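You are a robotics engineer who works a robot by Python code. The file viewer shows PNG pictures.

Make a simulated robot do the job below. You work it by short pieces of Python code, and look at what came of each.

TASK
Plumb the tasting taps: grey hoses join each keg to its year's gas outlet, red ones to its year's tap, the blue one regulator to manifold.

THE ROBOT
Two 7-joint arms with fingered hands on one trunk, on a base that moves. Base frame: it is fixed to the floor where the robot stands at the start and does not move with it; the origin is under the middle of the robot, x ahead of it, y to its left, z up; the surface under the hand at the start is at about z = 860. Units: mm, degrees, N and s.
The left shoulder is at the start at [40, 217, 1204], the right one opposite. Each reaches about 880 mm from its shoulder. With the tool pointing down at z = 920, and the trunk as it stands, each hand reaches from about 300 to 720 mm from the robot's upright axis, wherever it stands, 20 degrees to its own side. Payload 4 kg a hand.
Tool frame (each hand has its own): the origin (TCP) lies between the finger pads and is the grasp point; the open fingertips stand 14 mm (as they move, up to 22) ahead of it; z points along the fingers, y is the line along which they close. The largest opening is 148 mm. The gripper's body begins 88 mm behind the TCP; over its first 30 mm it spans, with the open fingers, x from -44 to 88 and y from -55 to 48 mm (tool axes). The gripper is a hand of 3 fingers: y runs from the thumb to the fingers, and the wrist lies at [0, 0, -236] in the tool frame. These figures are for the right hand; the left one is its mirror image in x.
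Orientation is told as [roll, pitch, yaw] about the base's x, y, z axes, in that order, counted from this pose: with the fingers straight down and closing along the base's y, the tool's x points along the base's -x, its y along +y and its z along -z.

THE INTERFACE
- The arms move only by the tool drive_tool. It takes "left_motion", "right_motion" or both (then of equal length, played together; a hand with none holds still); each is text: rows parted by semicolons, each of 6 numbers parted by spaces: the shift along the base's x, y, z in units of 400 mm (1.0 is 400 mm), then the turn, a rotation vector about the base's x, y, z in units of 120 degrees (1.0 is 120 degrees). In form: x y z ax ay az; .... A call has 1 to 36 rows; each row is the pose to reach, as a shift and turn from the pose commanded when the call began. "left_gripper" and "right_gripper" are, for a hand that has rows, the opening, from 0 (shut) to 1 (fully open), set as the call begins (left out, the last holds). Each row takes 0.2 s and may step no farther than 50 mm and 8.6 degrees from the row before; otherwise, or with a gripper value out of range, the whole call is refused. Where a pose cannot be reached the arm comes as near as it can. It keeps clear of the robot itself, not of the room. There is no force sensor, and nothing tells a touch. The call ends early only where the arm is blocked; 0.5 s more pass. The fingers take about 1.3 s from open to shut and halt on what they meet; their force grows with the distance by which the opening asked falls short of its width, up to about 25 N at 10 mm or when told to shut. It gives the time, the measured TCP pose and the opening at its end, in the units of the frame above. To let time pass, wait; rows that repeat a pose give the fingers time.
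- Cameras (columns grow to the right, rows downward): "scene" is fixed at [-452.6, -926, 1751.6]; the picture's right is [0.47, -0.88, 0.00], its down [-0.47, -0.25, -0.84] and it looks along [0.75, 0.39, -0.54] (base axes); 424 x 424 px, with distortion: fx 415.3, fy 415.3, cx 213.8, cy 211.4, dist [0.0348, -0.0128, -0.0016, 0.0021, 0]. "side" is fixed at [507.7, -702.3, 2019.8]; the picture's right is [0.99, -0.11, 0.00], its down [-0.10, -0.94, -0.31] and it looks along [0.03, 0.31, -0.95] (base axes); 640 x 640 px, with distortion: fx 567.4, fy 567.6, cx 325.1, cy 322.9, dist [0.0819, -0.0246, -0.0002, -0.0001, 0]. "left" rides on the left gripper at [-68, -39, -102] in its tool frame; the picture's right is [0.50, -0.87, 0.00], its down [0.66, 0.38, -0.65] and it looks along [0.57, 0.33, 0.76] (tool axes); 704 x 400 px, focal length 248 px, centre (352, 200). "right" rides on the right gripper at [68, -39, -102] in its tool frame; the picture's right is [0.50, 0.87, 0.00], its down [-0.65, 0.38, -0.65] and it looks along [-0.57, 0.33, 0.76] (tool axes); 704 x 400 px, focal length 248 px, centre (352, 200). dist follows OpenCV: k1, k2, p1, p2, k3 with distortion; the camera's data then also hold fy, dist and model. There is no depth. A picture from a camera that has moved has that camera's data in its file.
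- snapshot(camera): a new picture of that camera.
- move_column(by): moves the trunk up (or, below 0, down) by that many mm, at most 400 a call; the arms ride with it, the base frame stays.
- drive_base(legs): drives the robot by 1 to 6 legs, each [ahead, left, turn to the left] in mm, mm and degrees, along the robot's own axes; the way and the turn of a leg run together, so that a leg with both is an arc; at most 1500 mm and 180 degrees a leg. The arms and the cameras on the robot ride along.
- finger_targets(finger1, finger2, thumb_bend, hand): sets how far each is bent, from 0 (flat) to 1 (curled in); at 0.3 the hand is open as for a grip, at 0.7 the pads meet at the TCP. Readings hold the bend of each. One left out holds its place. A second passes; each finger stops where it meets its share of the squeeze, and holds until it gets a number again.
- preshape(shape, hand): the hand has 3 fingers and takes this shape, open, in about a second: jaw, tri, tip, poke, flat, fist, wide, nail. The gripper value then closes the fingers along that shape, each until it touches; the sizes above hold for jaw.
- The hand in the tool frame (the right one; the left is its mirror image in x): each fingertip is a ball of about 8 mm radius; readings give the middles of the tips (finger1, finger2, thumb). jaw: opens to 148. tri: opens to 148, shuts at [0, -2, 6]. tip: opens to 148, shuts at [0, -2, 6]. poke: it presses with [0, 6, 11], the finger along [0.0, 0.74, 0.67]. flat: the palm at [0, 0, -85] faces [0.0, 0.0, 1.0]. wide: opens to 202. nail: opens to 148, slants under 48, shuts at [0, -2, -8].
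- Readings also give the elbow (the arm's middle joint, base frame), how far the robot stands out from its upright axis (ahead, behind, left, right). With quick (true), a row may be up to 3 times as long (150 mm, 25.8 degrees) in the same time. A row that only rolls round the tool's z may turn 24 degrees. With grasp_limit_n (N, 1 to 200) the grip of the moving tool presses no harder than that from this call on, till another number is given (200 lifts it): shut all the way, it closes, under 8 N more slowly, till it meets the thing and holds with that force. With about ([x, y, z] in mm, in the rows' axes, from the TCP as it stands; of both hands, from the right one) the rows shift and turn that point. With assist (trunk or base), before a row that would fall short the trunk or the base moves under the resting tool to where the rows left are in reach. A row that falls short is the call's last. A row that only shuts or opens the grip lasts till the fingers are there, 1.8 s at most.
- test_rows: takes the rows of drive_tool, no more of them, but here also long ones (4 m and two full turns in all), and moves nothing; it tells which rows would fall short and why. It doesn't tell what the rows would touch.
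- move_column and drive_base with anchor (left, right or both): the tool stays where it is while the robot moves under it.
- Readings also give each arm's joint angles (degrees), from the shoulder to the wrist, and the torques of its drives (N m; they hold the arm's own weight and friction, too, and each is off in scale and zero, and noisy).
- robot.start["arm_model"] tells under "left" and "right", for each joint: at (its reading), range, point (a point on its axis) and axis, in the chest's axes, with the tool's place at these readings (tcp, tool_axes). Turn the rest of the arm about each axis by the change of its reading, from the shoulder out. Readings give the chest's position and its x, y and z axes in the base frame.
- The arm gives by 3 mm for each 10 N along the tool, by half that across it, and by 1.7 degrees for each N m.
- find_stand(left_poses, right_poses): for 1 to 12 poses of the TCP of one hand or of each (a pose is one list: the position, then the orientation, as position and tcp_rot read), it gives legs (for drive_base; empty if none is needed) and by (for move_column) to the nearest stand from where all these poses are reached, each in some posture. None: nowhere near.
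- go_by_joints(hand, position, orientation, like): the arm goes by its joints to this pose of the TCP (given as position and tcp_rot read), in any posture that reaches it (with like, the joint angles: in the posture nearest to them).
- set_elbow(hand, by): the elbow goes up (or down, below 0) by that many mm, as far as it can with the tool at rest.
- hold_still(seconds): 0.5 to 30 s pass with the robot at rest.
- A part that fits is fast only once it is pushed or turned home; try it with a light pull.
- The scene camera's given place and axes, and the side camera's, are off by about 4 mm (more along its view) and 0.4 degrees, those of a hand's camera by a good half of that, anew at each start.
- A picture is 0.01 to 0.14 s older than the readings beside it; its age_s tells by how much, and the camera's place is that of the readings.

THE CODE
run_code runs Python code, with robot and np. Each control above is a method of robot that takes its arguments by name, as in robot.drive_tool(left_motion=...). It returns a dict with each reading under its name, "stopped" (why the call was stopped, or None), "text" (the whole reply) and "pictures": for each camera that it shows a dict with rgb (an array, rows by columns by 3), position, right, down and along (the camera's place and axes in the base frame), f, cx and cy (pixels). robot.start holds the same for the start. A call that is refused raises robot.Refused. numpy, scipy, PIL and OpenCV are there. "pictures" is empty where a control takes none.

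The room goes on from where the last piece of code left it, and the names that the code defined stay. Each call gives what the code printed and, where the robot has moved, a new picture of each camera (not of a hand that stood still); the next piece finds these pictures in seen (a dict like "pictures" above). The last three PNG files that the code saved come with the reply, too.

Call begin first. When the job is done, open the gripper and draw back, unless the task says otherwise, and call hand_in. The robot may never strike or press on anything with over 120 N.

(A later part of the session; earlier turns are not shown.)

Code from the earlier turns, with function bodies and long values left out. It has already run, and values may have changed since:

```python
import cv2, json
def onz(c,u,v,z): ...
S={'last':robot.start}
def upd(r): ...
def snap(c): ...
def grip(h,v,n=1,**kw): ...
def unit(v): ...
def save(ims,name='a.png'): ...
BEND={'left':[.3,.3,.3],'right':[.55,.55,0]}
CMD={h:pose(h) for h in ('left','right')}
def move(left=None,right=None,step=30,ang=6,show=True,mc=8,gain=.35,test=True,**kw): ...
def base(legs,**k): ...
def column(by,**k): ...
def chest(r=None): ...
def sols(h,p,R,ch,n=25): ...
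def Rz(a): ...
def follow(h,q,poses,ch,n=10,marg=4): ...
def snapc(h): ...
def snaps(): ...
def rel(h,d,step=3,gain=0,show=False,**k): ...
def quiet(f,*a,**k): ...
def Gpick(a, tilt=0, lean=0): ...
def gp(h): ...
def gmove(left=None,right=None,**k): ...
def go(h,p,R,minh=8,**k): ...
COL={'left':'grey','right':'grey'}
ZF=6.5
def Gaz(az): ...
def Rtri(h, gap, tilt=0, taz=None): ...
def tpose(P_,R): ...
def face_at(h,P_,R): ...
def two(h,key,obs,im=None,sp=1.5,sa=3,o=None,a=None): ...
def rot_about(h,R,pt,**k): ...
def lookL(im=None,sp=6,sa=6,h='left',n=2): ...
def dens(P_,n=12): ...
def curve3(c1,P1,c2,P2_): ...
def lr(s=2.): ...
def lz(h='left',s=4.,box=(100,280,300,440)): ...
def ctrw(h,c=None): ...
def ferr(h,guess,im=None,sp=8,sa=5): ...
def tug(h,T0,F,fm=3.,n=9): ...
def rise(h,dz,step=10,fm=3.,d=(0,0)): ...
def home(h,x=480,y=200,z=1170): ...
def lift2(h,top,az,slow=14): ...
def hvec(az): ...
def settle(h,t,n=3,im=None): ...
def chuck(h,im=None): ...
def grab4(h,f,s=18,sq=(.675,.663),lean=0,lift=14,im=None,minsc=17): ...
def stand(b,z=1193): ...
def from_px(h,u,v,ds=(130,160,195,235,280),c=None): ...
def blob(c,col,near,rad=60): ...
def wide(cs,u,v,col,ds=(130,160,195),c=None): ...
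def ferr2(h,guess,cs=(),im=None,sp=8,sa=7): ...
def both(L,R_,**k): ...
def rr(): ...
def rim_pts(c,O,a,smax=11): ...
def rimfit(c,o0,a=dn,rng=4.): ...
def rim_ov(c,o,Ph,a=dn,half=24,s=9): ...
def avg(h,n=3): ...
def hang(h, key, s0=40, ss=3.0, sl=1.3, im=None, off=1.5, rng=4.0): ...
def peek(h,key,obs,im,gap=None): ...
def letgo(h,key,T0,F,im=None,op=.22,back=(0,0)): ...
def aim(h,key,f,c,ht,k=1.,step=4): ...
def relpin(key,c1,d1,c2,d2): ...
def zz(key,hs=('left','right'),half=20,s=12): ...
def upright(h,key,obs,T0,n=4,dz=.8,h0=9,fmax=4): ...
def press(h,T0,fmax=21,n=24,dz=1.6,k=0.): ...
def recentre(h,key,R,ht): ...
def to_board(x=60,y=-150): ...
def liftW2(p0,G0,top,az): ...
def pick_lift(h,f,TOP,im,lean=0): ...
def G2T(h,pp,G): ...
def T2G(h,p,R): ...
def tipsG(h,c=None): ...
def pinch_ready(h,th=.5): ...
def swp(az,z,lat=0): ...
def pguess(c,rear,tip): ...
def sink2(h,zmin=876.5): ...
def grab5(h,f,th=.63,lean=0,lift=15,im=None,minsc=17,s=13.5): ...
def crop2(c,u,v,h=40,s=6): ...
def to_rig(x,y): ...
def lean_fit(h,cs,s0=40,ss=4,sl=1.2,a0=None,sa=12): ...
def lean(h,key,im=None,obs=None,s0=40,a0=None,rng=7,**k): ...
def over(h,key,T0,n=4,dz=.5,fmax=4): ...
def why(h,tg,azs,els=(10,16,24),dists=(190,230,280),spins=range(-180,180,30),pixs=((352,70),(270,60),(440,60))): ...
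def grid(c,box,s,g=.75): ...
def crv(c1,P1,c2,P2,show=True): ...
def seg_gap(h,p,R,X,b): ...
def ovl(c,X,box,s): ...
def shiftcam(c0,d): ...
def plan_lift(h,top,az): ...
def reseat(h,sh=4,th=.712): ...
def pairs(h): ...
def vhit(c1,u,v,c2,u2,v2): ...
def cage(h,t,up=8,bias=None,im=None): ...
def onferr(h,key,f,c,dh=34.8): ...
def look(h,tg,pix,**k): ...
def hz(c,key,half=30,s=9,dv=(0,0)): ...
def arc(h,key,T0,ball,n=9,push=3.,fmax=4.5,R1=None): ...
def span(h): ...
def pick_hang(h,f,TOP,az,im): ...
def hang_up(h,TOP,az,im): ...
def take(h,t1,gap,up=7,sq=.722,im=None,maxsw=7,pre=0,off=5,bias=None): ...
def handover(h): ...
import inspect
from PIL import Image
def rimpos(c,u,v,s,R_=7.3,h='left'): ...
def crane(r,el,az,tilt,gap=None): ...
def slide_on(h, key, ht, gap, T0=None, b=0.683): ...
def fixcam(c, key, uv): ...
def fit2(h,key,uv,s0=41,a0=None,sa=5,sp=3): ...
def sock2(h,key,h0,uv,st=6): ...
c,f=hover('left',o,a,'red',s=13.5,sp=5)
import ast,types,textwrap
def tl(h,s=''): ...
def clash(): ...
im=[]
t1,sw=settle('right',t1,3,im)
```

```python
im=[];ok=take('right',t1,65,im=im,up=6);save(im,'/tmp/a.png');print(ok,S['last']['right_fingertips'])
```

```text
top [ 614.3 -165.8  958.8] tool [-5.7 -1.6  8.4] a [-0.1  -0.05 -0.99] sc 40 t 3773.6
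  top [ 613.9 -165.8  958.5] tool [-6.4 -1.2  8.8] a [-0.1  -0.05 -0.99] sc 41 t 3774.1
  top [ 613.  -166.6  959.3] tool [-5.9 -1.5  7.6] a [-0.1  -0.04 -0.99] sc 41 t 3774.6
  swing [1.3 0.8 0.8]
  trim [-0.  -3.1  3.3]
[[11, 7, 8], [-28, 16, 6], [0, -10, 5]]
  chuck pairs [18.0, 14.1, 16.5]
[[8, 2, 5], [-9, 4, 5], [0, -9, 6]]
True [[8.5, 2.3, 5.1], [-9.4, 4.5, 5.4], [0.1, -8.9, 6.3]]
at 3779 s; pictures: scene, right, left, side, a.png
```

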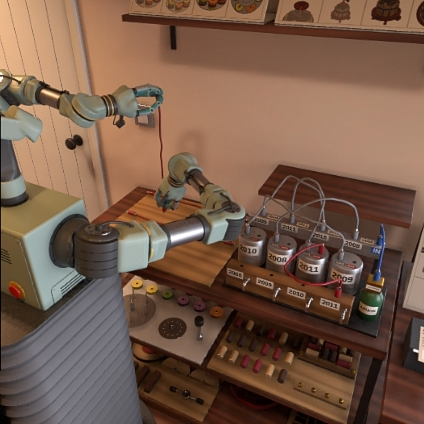

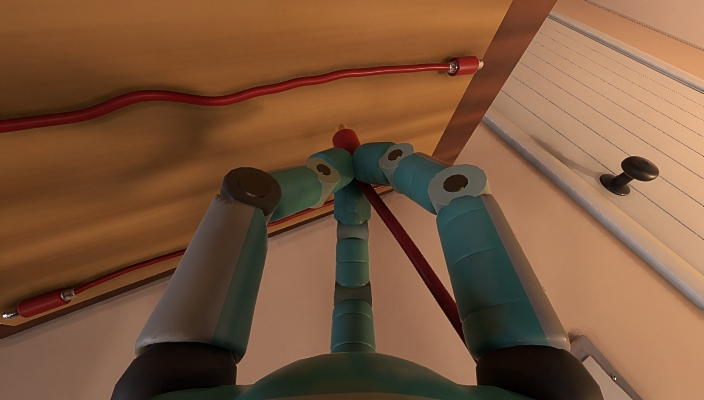

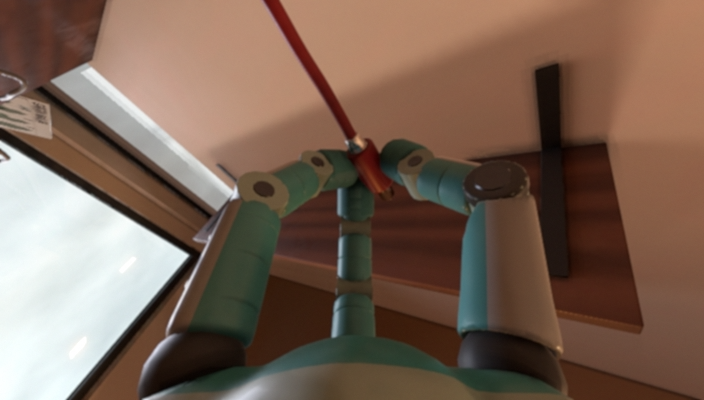

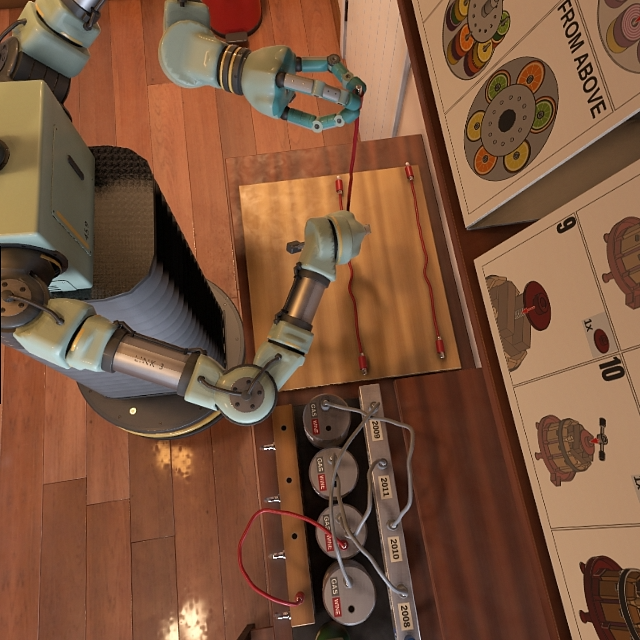

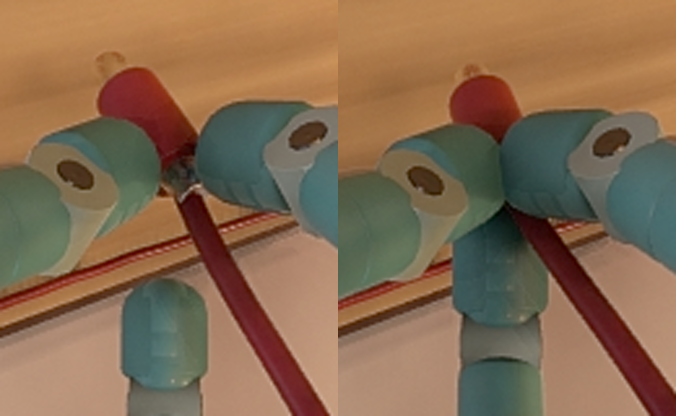

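```python
handover('right')
COL['left']='red';im=[]
for i in range(3):
    c=snapc('left');im.append(cv2.resize(c['rgb'][20:300,200:520],None,fx=1.4,fy=1.4));upd(robot.hold_still(seconds=.5))
save(im,'/tmp/a.png');print(ctrw('left'),ctrw('right'))
```

```text
(array([ 59.21,  34.55, -69.33, 130.1 ,  11.41, -75.89, 132.04]), np.float64(0.016522780526644524))
[17.0, 12.4, 13.9] 27.25
[17.0, 12.4, 13.9] 27.25
plan [ 88.  48. -72. 104. 130. -91.   8.] 0.0
left [ 540.6    7.  1066.5] [  31.9    0.  -165. ] gap 73.6 q [ 86  49 -71 106 129 -91   8] elb [ 331  332 1191]
[13.5, 11.2, 12.7]
[ 541.62    4.05 1061.2 ] [ 570.69 -264.57 1261.12]
at 3806 s; pictures: scene, right, left, side, a.png
```

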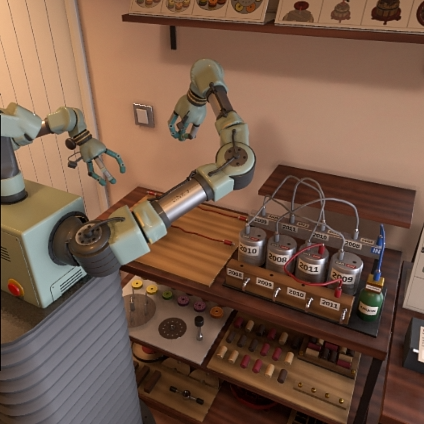

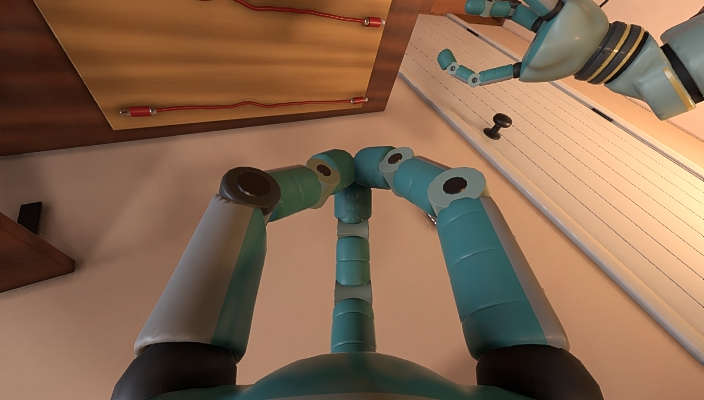

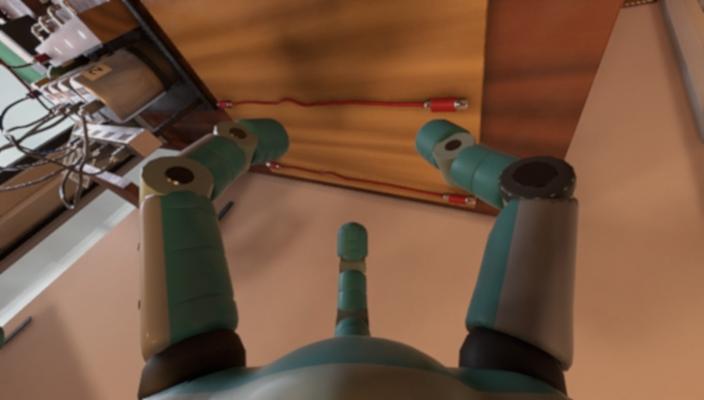

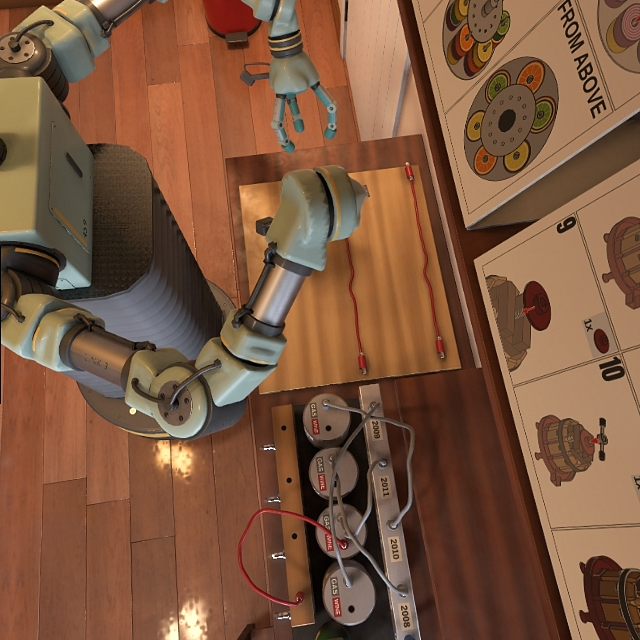

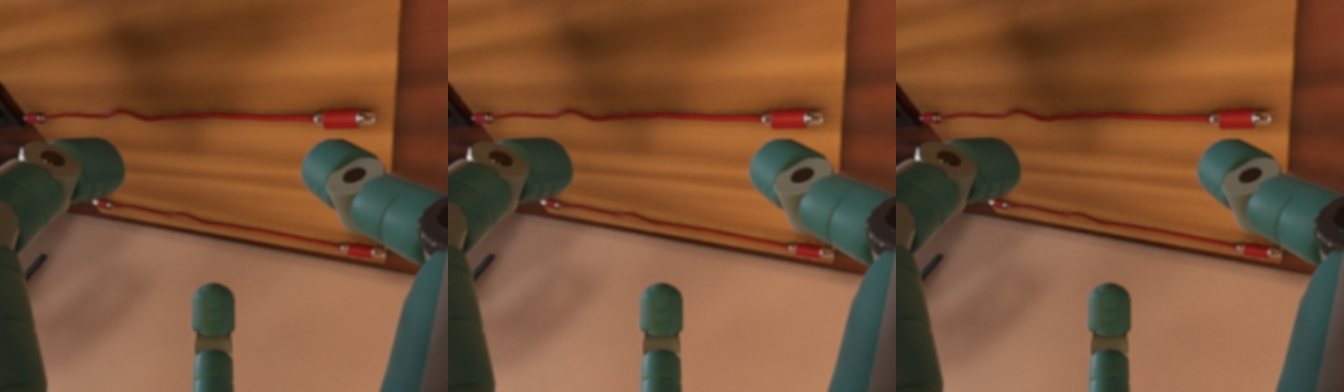

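```python
ss=[snap('scene') for i in range(3)];sc=dict(ss[-1]);sc['rgb']=np.mean([s['rgb'] for s in ss],0).astype(np.uint8)
Image.fromarray(sc['rgb'][140:424,40:324]).resize((1136,1136),Image.LANCZOS).save('/tmp/a.png')
s_=snaps();Image.fromarray(s_['rgb'][60:460,100:500]).resize((1200,1200),Image.LANCZOS).save('/tmp/b.png')
```

```text
at 3806 s; pictures: a.png, b.png
```

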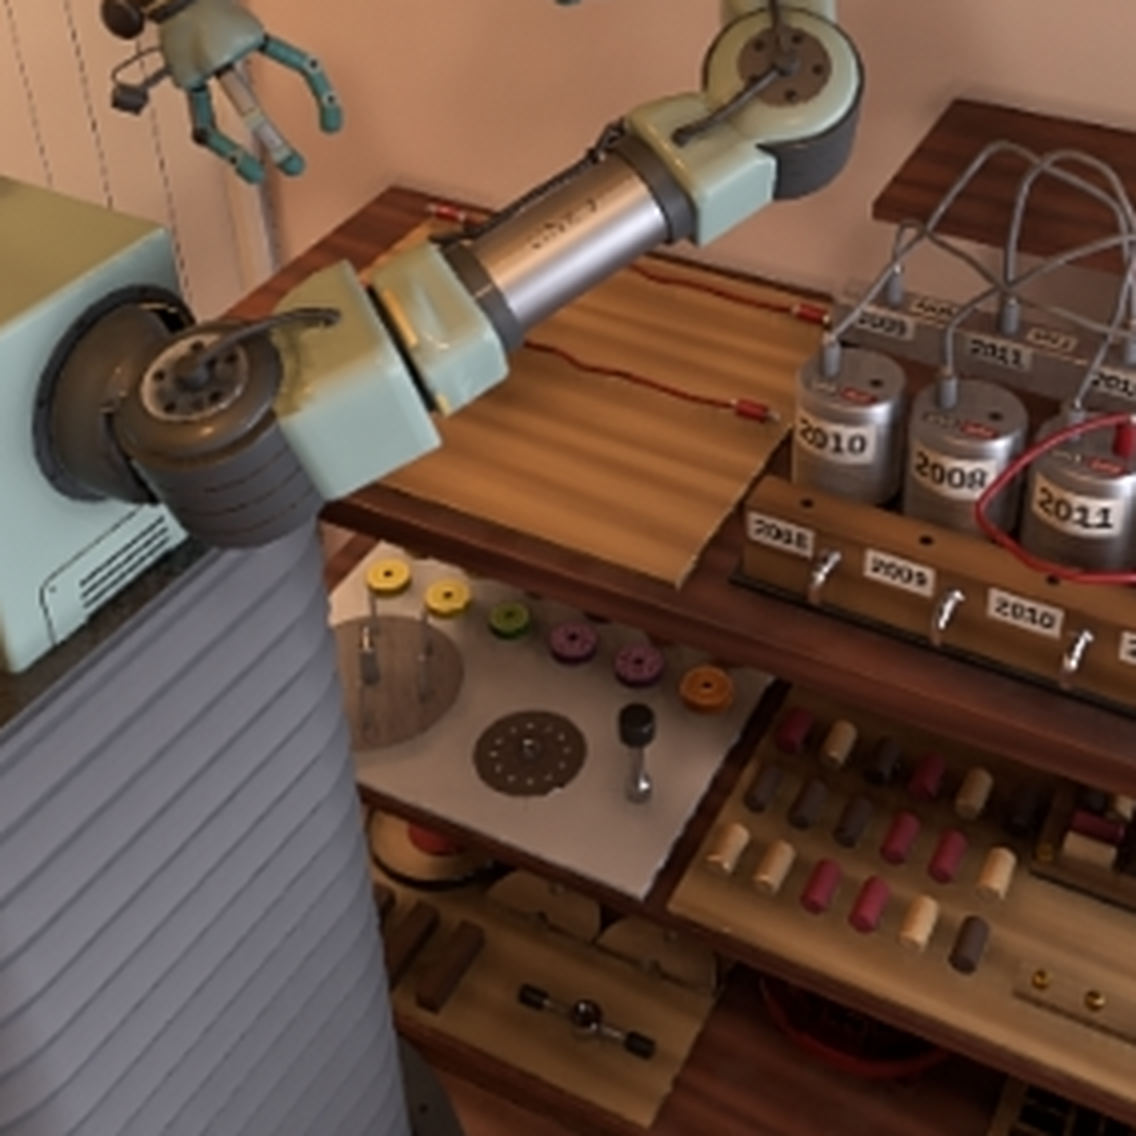

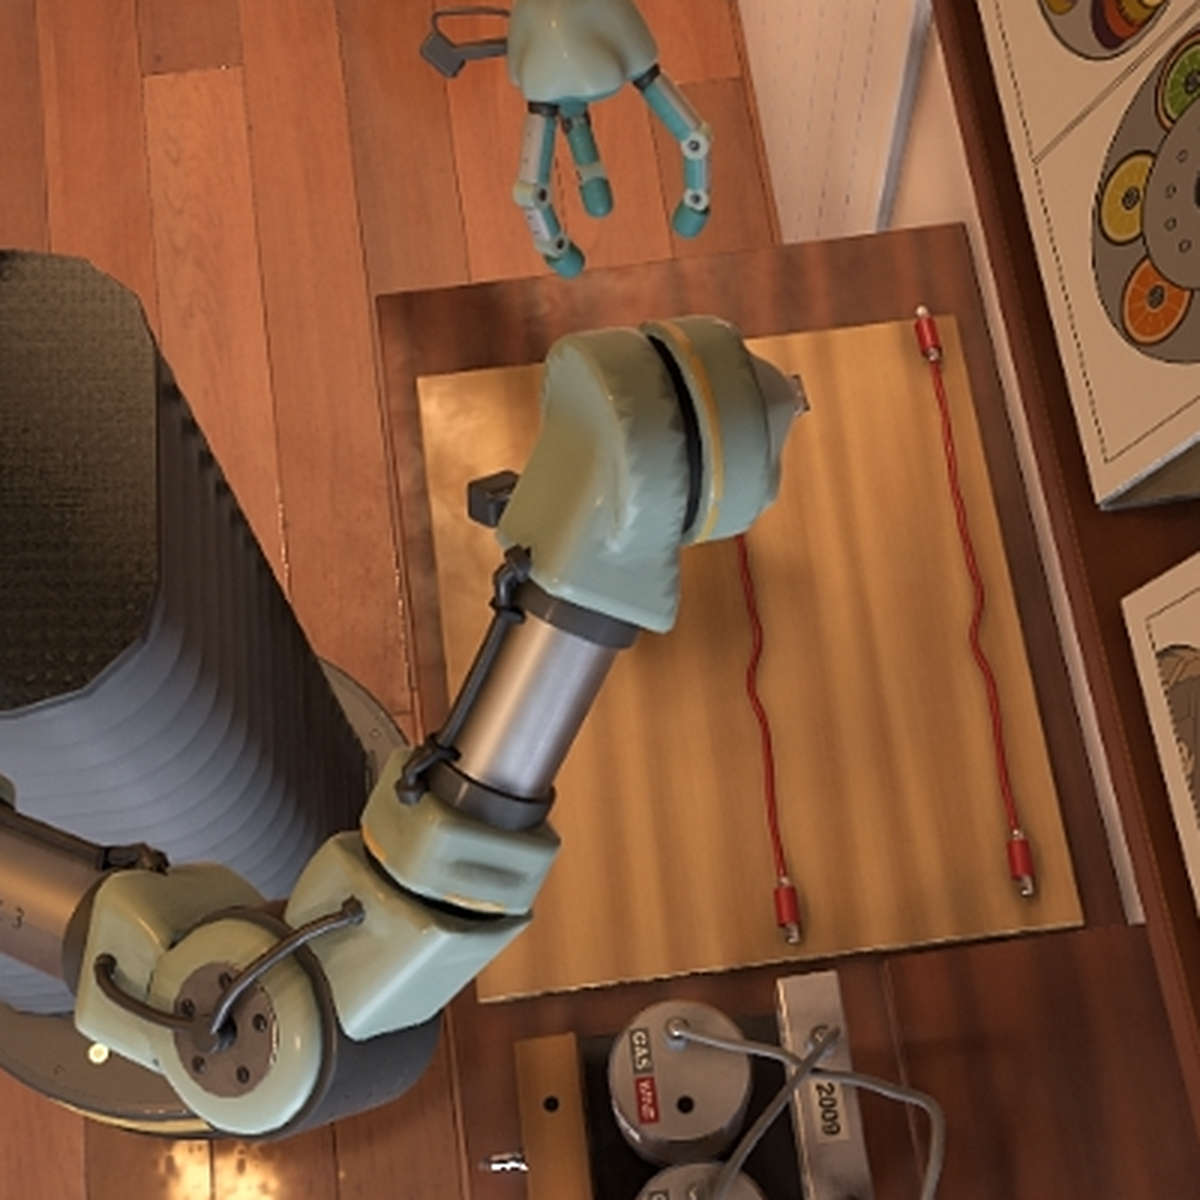

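```python
go('left',CMD['left'][0]+[0,0,60],None,step=15)
look('left',np.array([430,-230,900.]),(352,60))
c=snapc('left');Image.fromarray(c['rgb']).resize((1408,800),Image.LANCZOS).save('/tmp/a.png')
```

```text
at 3810 s; pictures: scene, left, side, a.png
```

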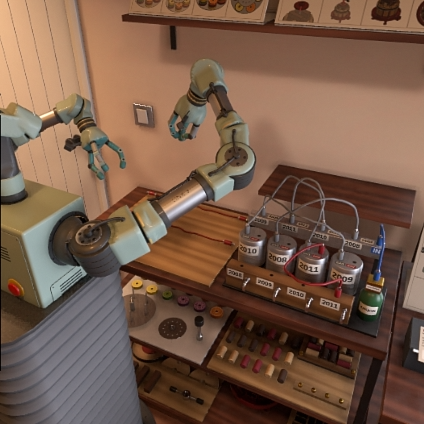

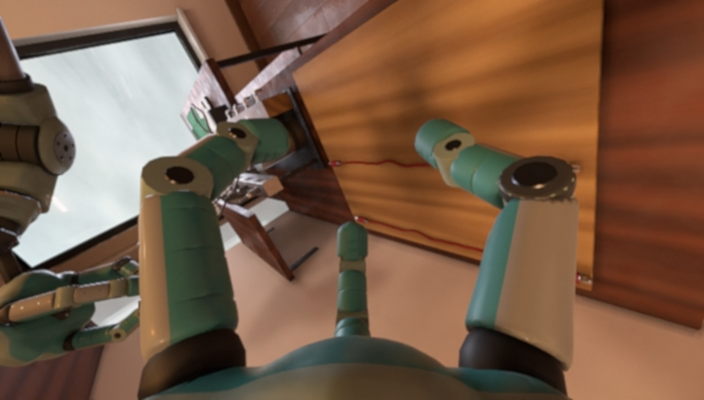

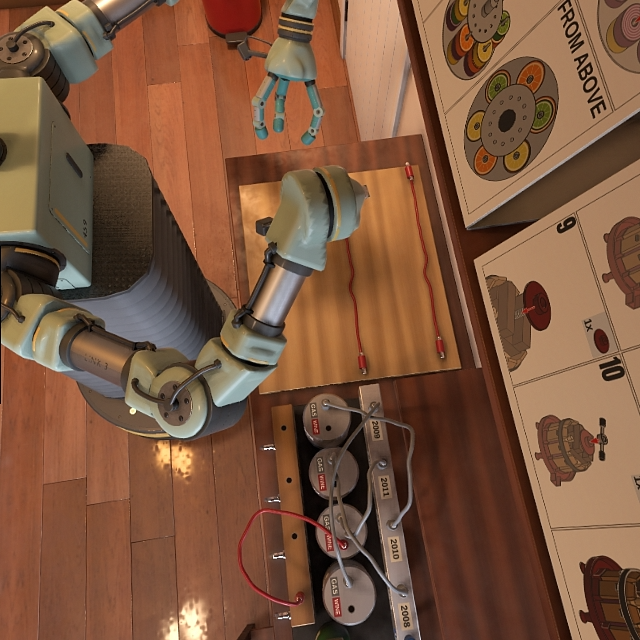

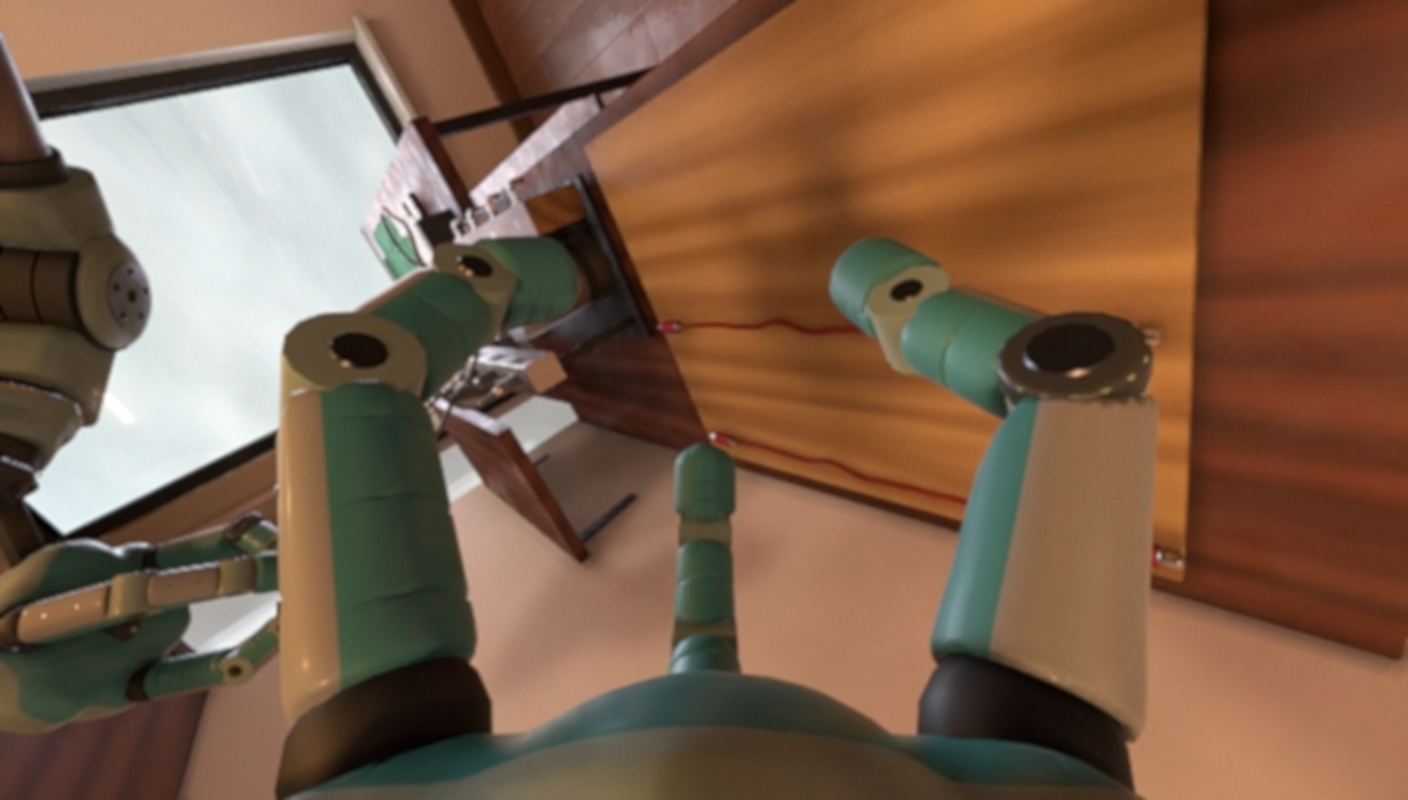

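```python
move(left=tpose([400,60,1080],Rtri('left',-75,15)),step=20,show=False)
look('left',np.array([340,-150,300.]),(352,50))
c=snapc('left');Image.fromarray((255*(c['rgb']/255.)**.75).astype(np.uint8)).resize((1408,800),Image.LANCZOS).save('/tmp/a.png')
```

```text
at 3813 s; pictures: scene, left, side, a.png
```

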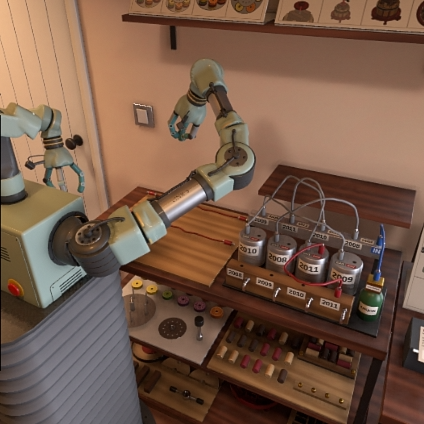

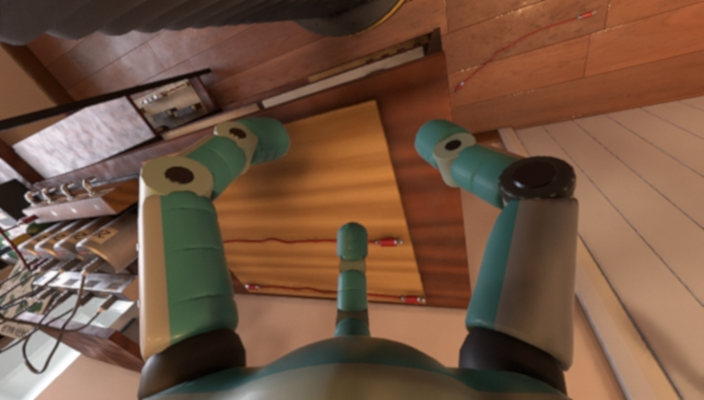

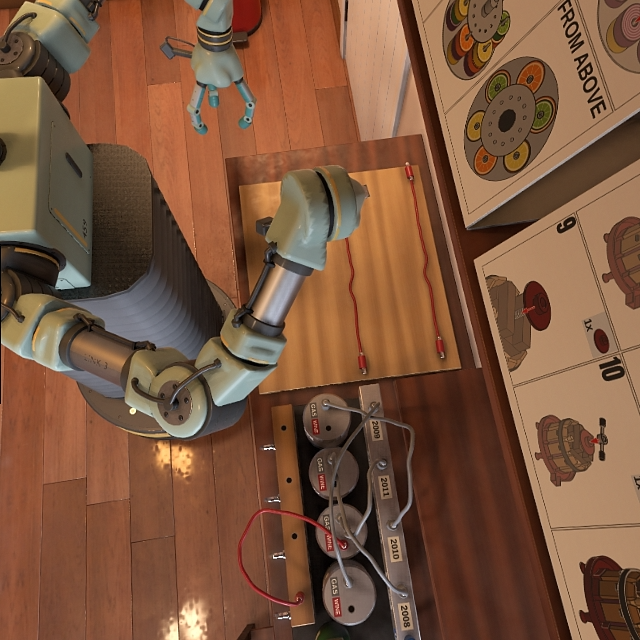

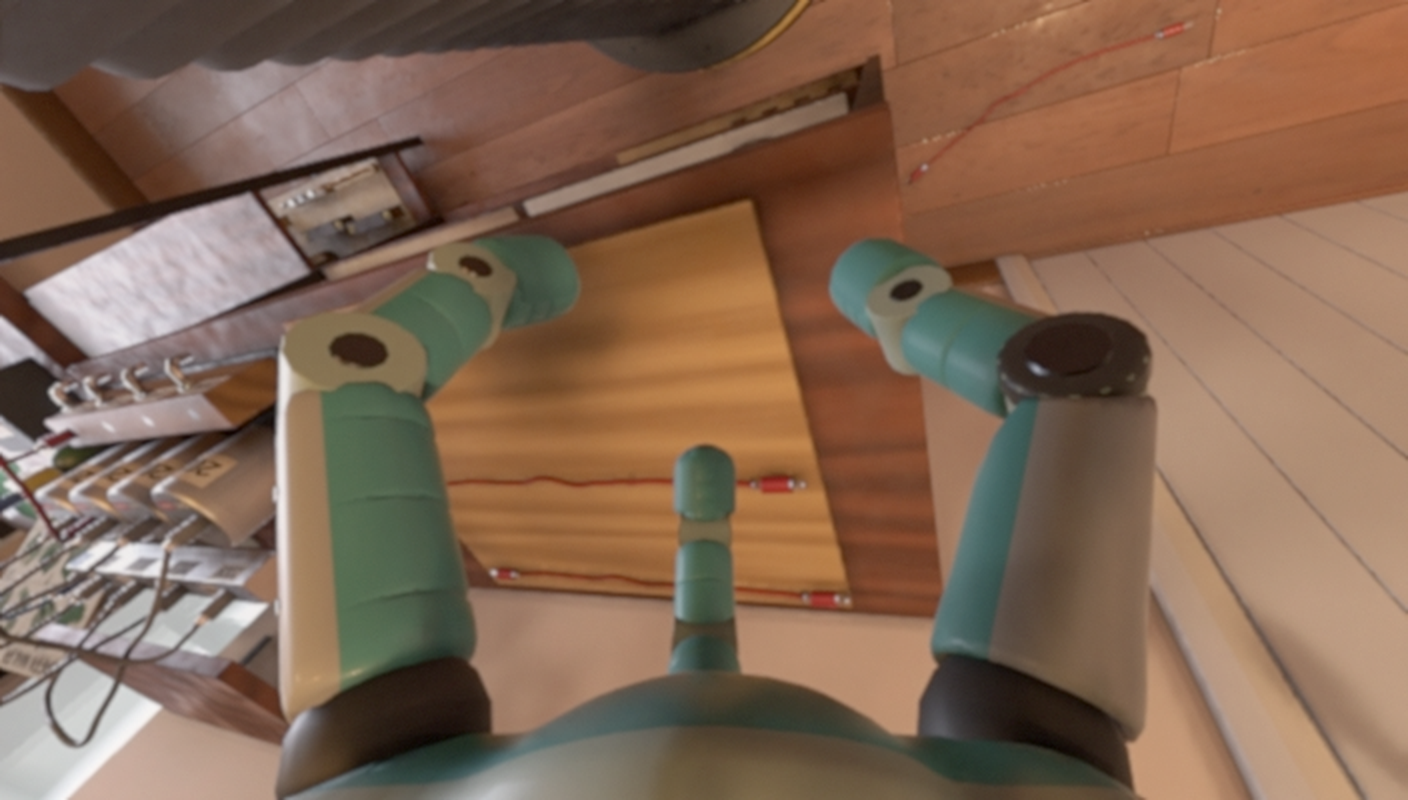

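```python
import linecache
print(onz(c,459,86,8),onz(c,585,15.5,8),onz(c,500,50,3),ZF)
ks=sorted([k for k in linecache.cache if k.startswith('code')],key=lambda k:int(k[4:]))
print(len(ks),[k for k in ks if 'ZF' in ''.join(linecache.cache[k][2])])
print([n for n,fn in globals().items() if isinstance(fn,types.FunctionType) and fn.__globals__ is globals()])
```

```text
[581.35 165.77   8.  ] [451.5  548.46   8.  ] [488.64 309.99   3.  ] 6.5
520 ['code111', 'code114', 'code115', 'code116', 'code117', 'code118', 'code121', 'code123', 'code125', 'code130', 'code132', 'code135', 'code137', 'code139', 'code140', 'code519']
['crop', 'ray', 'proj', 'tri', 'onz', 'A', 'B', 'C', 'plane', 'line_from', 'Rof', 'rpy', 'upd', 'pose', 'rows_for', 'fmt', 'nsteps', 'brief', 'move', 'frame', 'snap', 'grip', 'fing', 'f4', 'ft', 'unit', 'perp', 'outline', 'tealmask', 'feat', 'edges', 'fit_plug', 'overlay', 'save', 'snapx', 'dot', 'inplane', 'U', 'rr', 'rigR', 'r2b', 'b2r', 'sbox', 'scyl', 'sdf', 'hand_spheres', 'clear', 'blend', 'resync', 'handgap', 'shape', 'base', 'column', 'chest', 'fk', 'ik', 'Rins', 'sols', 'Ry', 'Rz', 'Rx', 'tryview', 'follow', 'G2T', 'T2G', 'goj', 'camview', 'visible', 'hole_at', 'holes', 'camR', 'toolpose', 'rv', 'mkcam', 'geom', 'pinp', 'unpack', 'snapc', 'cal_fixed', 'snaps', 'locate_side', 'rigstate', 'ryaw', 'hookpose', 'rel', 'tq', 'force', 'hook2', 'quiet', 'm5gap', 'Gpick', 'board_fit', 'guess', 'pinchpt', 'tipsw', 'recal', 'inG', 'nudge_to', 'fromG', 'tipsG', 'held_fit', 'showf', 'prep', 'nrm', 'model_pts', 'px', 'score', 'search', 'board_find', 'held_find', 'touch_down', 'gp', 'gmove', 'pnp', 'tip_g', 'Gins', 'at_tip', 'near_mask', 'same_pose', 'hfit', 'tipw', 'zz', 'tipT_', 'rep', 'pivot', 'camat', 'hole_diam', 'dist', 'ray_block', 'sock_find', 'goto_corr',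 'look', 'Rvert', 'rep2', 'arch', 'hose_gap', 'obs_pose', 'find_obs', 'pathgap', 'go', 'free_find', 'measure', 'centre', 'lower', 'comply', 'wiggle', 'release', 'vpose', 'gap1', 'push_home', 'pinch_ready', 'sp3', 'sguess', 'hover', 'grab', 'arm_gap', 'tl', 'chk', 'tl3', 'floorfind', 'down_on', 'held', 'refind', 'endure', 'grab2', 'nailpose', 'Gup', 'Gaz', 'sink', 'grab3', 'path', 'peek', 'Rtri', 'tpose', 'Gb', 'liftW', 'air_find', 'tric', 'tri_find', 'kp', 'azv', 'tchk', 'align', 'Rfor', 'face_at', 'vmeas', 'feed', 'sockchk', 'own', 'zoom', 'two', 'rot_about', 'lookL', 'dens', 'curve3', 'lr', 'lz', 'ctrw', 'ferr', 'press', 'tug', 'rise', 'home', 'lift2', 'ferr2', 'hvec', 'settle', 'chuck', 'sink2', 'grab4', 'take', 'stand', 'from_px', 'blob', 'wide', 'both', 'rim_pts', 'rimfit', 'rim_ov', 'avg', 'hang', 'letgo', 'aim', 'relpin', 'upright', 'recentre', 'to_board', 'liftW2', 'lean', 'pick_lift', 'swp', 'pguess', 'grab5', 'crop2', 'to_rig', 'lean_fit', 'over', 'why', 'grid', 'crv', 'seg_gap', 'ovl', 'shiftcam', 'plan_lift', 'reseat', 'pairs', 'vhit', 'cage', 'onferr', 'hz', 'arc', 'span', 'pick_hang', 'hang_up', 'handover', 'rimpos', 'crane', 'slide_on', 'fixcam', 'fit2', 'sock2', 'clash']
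at 3813 s; pictures: none, as the robot has not moved
```

```python
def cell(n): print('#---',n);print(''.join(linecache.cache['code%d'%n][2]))
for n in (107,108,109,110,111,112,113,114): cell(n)
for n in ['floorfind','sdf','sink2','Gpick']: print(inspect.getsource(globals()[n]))
```

```text
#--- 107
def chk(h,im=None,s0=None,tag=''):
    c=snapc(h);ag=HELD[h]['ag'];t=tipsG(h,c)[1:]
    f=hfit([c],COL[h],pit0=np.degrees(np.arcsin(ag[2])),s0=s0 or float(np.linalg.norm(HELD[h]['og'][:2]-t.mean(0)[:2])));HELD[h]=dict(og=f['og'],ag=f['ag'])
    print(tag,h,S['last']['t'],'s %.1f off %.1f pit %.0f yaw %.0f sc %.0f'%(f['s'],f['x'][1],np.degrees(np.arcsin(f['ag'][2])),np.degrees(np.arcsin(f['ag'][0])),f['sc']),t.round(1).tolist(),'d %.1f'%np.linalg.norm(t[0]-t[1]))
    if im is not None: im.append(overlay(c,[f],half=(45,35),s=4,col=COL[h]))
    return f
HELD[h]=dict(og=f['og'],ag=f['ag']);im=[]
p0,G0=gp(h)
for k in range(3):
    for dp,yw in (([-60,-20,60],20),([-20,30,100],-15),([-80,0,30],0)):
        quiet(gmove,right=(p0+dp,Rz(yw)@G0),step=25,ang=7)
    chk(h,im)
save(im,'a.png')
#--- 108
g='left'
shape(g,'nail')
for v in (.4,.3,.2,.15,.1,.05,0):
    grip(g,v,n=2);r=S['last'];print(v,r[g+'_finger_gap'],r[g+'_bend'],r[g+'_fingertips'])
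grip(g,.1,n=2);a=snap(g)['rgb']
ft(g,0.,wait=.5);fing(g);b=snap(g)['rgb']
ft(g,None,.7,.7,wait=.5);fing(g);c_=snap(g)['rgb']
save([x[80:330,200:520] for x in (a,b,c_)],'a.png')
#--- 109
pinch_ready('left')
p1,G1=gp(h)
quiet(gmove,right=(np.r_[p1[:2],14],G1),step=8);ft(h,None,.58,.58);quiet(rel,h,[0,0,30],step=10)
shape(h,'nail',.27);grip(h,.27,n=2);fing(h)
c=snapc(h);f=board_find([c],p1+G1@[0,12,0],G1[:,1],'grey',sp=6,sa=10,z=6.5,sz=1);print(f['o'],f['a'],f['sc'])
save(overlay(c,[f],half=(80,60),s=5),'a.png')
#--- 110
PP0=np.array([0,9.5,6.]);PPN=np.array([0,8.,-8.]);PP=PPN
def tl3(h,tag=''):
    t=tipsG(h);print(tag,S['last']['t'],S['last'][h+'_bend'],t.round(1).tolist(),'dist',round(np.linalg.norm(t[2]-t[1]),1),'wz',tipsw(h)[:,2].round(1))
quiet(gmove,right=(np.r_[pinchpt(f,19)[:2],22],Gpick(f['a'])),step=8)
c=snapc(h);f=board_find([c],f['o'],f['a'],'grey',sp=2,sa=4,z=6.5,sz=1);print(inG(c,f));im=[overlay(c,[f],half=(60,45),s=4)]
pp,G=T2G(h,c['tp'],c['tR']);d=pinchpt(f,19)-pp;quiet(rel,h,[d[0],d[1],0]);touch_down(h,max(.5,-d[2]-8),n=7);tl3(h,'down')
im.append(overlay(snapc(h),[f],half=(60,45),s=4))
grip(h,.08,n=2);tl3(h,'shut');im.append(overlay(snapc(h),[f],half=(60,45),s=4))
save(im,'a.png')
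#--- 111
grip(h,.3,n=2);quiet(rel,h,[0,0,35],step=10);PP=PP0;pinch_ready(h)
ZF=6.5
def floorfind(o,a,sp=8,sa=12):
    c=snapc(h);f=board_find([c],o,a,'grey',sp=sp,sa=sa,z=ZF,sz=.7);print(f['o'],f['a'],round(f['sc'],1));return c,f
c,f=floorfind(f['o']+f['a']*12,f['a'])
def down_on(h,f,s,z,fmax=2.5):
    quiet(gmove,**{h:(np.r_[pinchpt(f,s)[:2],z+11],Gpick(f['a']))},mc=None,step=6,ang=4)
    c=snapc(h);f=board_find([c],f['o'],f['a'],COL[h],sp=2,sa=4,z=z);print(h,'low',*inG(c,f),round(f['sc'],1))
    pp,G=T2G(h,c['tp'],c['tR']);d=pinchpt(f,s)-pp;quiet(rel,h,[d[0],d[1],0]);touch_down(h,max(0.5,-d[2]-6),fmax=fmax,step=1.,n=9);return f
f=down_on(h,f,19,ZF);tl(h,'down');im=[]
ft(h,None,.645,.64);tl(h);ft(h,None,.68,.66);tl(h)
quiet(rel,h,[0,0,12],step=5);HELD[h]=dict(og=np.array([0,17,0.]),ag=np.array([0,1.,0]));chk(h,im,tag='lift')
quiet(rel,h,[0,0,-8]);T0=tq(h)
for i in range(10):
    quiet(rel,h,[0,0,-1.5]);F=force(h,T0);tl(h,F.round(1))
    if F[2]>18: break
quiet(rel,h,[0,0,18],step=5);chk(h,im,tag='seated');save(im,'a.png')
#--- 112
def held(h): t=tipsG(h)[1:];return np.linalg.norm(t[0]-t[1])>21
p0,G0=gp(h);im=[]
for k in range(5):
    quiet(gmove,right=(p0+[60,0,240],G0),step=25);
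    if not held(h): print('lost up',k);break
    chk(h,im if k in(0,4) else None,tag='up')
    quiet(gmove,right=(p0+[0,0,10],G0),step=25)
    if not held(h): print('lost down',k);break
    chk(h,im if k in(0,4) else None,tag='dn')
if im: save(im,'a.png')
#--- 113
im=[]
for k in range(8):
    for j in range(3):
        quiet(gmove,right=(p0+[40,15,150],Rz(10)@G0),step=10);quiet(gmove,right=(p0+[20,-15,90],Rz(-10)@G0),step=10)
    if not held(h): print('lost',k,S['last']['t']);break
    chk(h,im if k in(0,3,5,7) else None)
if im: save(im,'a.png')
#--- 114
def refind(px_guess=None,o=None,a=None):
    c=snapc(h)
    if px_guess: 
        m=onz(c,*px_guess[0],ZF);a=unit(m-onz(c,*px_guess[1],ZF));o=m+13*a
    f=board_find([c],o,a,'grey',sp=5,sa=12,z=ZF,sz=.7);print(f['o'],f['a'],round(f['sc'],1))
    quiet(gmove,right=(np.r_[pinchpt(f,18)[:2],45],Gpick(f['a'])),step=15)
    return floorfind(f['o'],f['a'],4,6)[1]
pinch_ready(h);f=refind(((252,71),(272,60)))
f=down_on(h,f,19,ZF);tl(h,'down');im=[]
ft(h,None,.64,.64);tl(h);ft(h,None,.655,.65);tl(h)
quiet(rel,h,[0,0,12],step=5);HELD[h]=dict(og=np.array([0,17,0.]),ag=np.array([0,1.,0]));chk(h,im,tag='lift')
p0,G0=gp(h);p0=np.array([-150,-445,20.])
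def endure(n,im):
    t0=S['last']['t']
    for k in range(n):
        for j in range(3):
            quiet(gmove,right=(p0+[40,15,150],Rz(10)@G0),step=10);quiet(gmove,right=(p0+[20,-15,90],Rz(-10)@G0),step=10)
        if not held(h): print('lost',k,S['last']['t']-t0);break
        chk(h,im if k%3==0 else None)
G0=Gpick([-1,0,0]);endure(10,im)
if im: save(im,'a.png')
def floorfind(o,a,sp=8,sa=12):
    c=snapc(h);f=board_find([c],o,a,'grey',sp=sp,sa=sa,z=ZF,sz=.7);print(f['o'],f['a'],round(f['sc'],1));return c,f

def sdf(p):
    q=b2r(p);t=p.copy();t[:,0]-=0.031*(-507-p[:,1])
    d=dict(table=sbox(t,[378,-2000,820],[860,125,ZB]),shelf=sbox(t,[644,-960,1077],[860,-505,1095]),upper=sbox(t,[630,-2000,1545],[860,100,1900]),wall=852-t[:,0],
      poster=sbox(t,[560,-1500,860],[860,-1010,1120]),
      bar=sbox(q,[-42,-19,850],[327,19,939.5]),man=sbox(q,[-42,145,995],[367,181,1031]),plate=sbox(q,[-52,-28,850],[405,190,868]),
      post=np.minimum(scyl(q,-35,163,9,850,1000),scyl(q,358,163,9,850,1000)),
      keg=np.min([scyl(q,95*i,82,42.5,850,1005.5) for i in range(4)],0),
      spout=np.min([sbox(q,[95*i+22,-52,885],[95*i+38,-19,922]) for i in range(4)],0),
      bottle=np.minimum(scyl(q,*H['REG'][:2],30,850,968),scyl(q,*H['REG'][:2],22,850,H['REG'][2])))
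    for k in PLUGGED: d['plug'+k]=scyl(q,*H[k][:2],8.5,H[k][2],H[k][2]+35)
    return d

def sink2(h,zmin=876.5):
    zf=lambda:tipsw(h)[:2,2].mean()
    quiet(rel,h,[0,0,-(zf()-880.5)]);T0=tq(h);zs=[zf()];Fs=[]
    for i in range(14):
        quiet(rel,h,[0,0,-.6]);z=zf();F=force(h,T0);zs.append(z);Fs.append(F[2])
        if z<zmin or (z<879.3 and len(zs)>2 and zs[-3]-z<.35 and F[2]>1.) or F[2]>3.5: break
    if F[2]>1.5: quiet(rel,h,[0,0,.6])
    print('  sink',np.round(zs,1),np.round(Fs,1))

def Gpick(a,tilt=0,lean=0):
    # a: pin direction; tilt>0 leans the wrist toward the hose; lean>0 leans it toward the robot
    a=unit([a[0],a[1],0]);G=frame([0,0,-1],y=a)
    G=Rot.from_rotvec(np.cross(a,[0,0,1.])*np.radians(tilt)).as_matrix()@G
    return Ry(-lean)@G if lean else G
at 3813 s; pictures: none, as the robot has not moved
```

```python
print('bin pedal',onz(s_,237,42,20),'bin',onz(s_,235,20,150))
def chs(x,y,hd,z): return (np.array([x,y,z])+Rz(hd)@np.array([4.,0,0]),Rz(hd))
PB=np.array([451.,548,9]);aB=unit((onz(c,596,12,8)-onz(c,576,18,8))*[1,1,0]);print(aB)
rng=np.random.default_rng(0)
for hd in (-90,-70,-50):
  for r_,azr in ((420,90),(420,75),(420,60)):
    xy=PB[:2]-r_*np.array([np.cos(np.radians(hd+azr)),np.sin(np.radians(hd+azr))])
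    s=sols('left',*G2T('left',PB,Gpick(aB)),chs(*xy,hd,829),n=6)
    print(hd,r_,azr,xy.round(),s[:2].tolist())
```

```text
bin pedal [ 325.1  1278.13   20.  ] bin [ 335.67 1260.28  150.  ]
[-0.03  1.    0.  ]
-90 420 90 [ 31. 548.] [[11, 8, 139, 45, -7, -50, -21, 318, 459, 473], [-10, 39, -75, 45, 7, -6, 166, 457, 550, 530]]
-90 420 75 [ 45. 657.] [[-3, 37, -62, 46, -135, 21, -75, 462, 619, 521], [7, 39, -90, 46, -141, 12, -43, 469, 581, 528]]
-90 420 60 [ 87. 758.] [[-1, 9, 21, 42, 25, -52, 76, 370, 696, 470], [30, 27, -141, 42, 33, -3, -166, 452, 567, 529]]
-70 420 90 [ 56. 404.] [[-1, 1, 99, 45, 15, -54, -13, 305, 461, 465], [9, 5, 127, 45, 0, -52, -32, 339, 425, 469]]
-70 420 75 [ 33. 511.] [[12, 0, 105, 46, -4, -51, -8, 300, 490, 471], [-6, 35, -53, 46, -137, 24, -103, 428, 625, 517]]
-70 420 60 [ 37. 621.] [[13, 32, -79, 41, 65, -26, 102, 442, 640, 514], [21, 32, -103, 41, 71, -17, 111, 451, 613, 522]]
-50 420 90 [129. 278.] [[-11, 39, -69, 46, -158, 8, -80, 451, 555, 530], [-11, 39, -69, 46, -158, 8, -80, 451, 555, 530]]
-50 420 75 [ 70. 371.] [[-7, 34, -48, 46, 55, -26, 67, 396, 613, 514], [6, 39, -87, 46, 49, -13, 98, 442, 585, 527]]
-50 420 60 [ 37. 475.] [[9, -1, 63, 41, 1, -52, 12, 289, 544, 470], [-1, 19, -13, 41, 41, -46, 54, 332, 638, 482]]
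at 3813 s; pictures: none, as the robot has not moved
```

```python
def rb(p,G=None):
    b=S['last']['robot x, y, heading'];Q=Rz(b[2]);w=Q@np.array(p,float)+[b[0],b[1],0];return w if G is None else (w,Q@G)
grip('right',.5);BEND['right']=[.51]*3
home('right',x=400,y=260,z=1120)
pinch_ready('left')
gmove(left=rb([360,330,1060],Gaz(115)),step=25,ang=6,show=False)
print(S['last']['left_joint angles'],S['last']['stands out'])
b=S['last']['robot x, y, heading'];base([[0-b[0],495-b[1],0]]);base([[0,0,-60]])
b=S['last']['robot x, y, heading'];d=Rz(-b[2])@np.array([35-b[0],495-b[1],0]);base([[d[0],d[1],0]])
ch=chest();ch2=(ch[0]+[0,0,-366],ch[1])
q,e=follow('left',S['last']['left_joint angles'],[G2T('left',[451,548,900],Gpick(aB))],ch);print(q,e)
print(follow('left',q,[G2T('left',[451,548,z],Gpick(aB)) for z in (300,100,9)],ch2))
```

```text
plan [105.  73. -76. 137. 126. -98.  66.] 0.0
right [ 426.  -406.9 1120.7] [ 29.8   0.1 -60. ] gap 73.3 q [107  73 -77 137 127 -98  67] elb [ 197 -701 1238]
  OFF left [ 3.09  2.22 -2.6 ] 0.4
[123.1, 67.7, -108.6, 124.3, 144.9, -115.0, 118.5] [452.0, 276.0, 616.0, 624.0]
base [8.3, 494.7, -0.4] None
base [4.7, 493.7, -61.5] None
base [36.6, 493.1, -61.3] None
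[ 129.75  118.45 -128.32  140.    133.34 -129.54  138.2 ] 44.60339530423226
(array([  22.91,   34.48, -123.94,   46.88,   18.51,   -7.74,  165.9 ]), np.float64(0.65614668033915))
at 3834 s; pictures: scene, right, left, side
```

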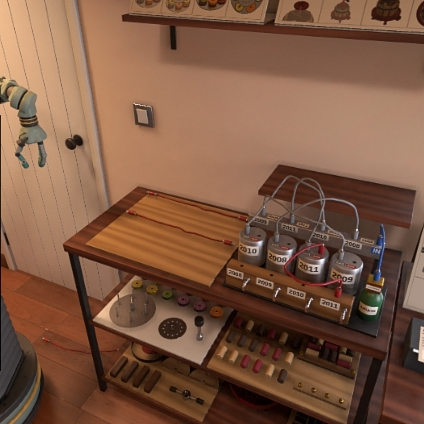

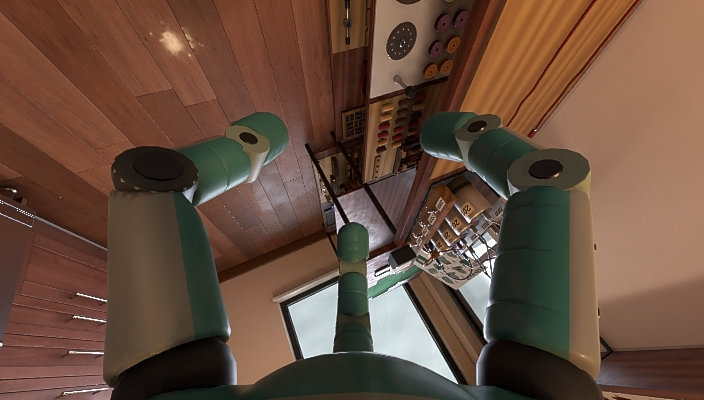

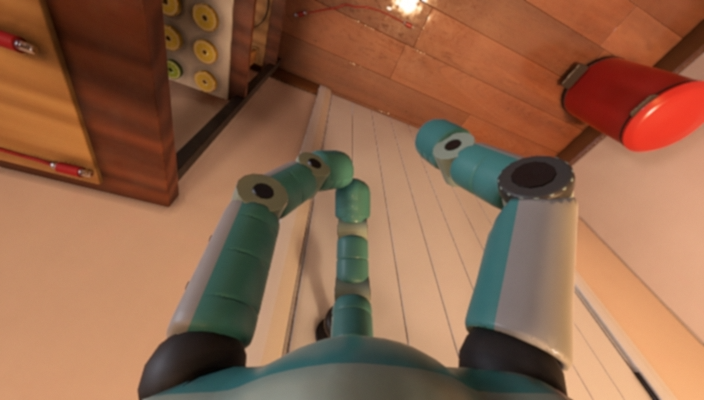

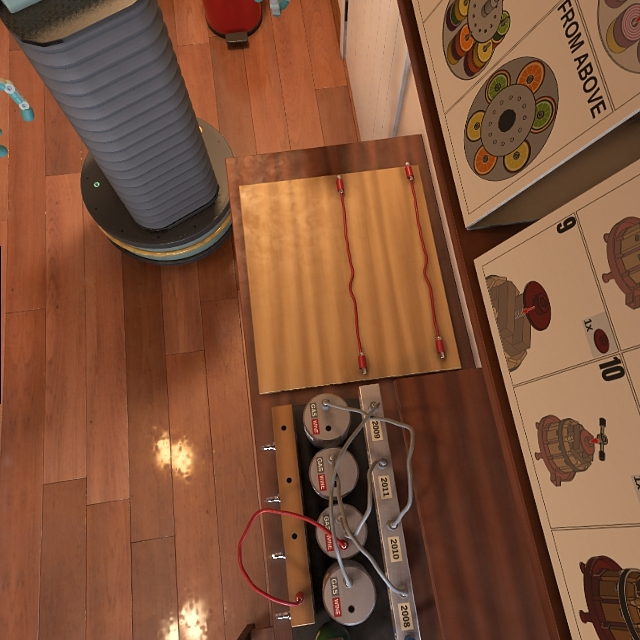

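```python
print(gp('left')[0])
W=[([530,440,850],Gaz(60)),([480,530,620],Gaz(85))]
q,e=follow('left',S['last']['left_joint angles'],[G2T('left',*w) for w in W],ch);print(q,e)
print(follow('left',q,[G2T('left',[451,548,z],Gpick(aB)) for z in (150,9)],ch2))
for w in W: gmove(left=w,step=25,ang=6,show=False)
column(S['last']['trunk travel left (down, up)'][0]);print(gp('left')[0],S['last']['left_joint angles'])
gmove(left=([451,535,160],Gpick(aB)),step=20,ang=6,show=False)
c=snapc('left');Image.fromarray(c['rgb']).resize((1408,800),Image.LANCZOS).save('/tmp/a.png')
```

```text
[ 499.02  337.71 1057.42]
[  54.57   71.69 -128.49  112.9    40.36  -43.78  145.79] 0.02239378174608421
(array([  22.37,   34.78, -122.17,   46.88,   22.69,   -8.  ,  160.43]), np.float64(0.025164409164348985))
chest [36.8, 491.6, 832.2] None
[478.94 529.52 260.1 ] [47.7, 73.4, -119.3, 112.8, 43.2, -45.3, 141.4]
at 3847 s; pictures: scene, right, left, side, a.png
```

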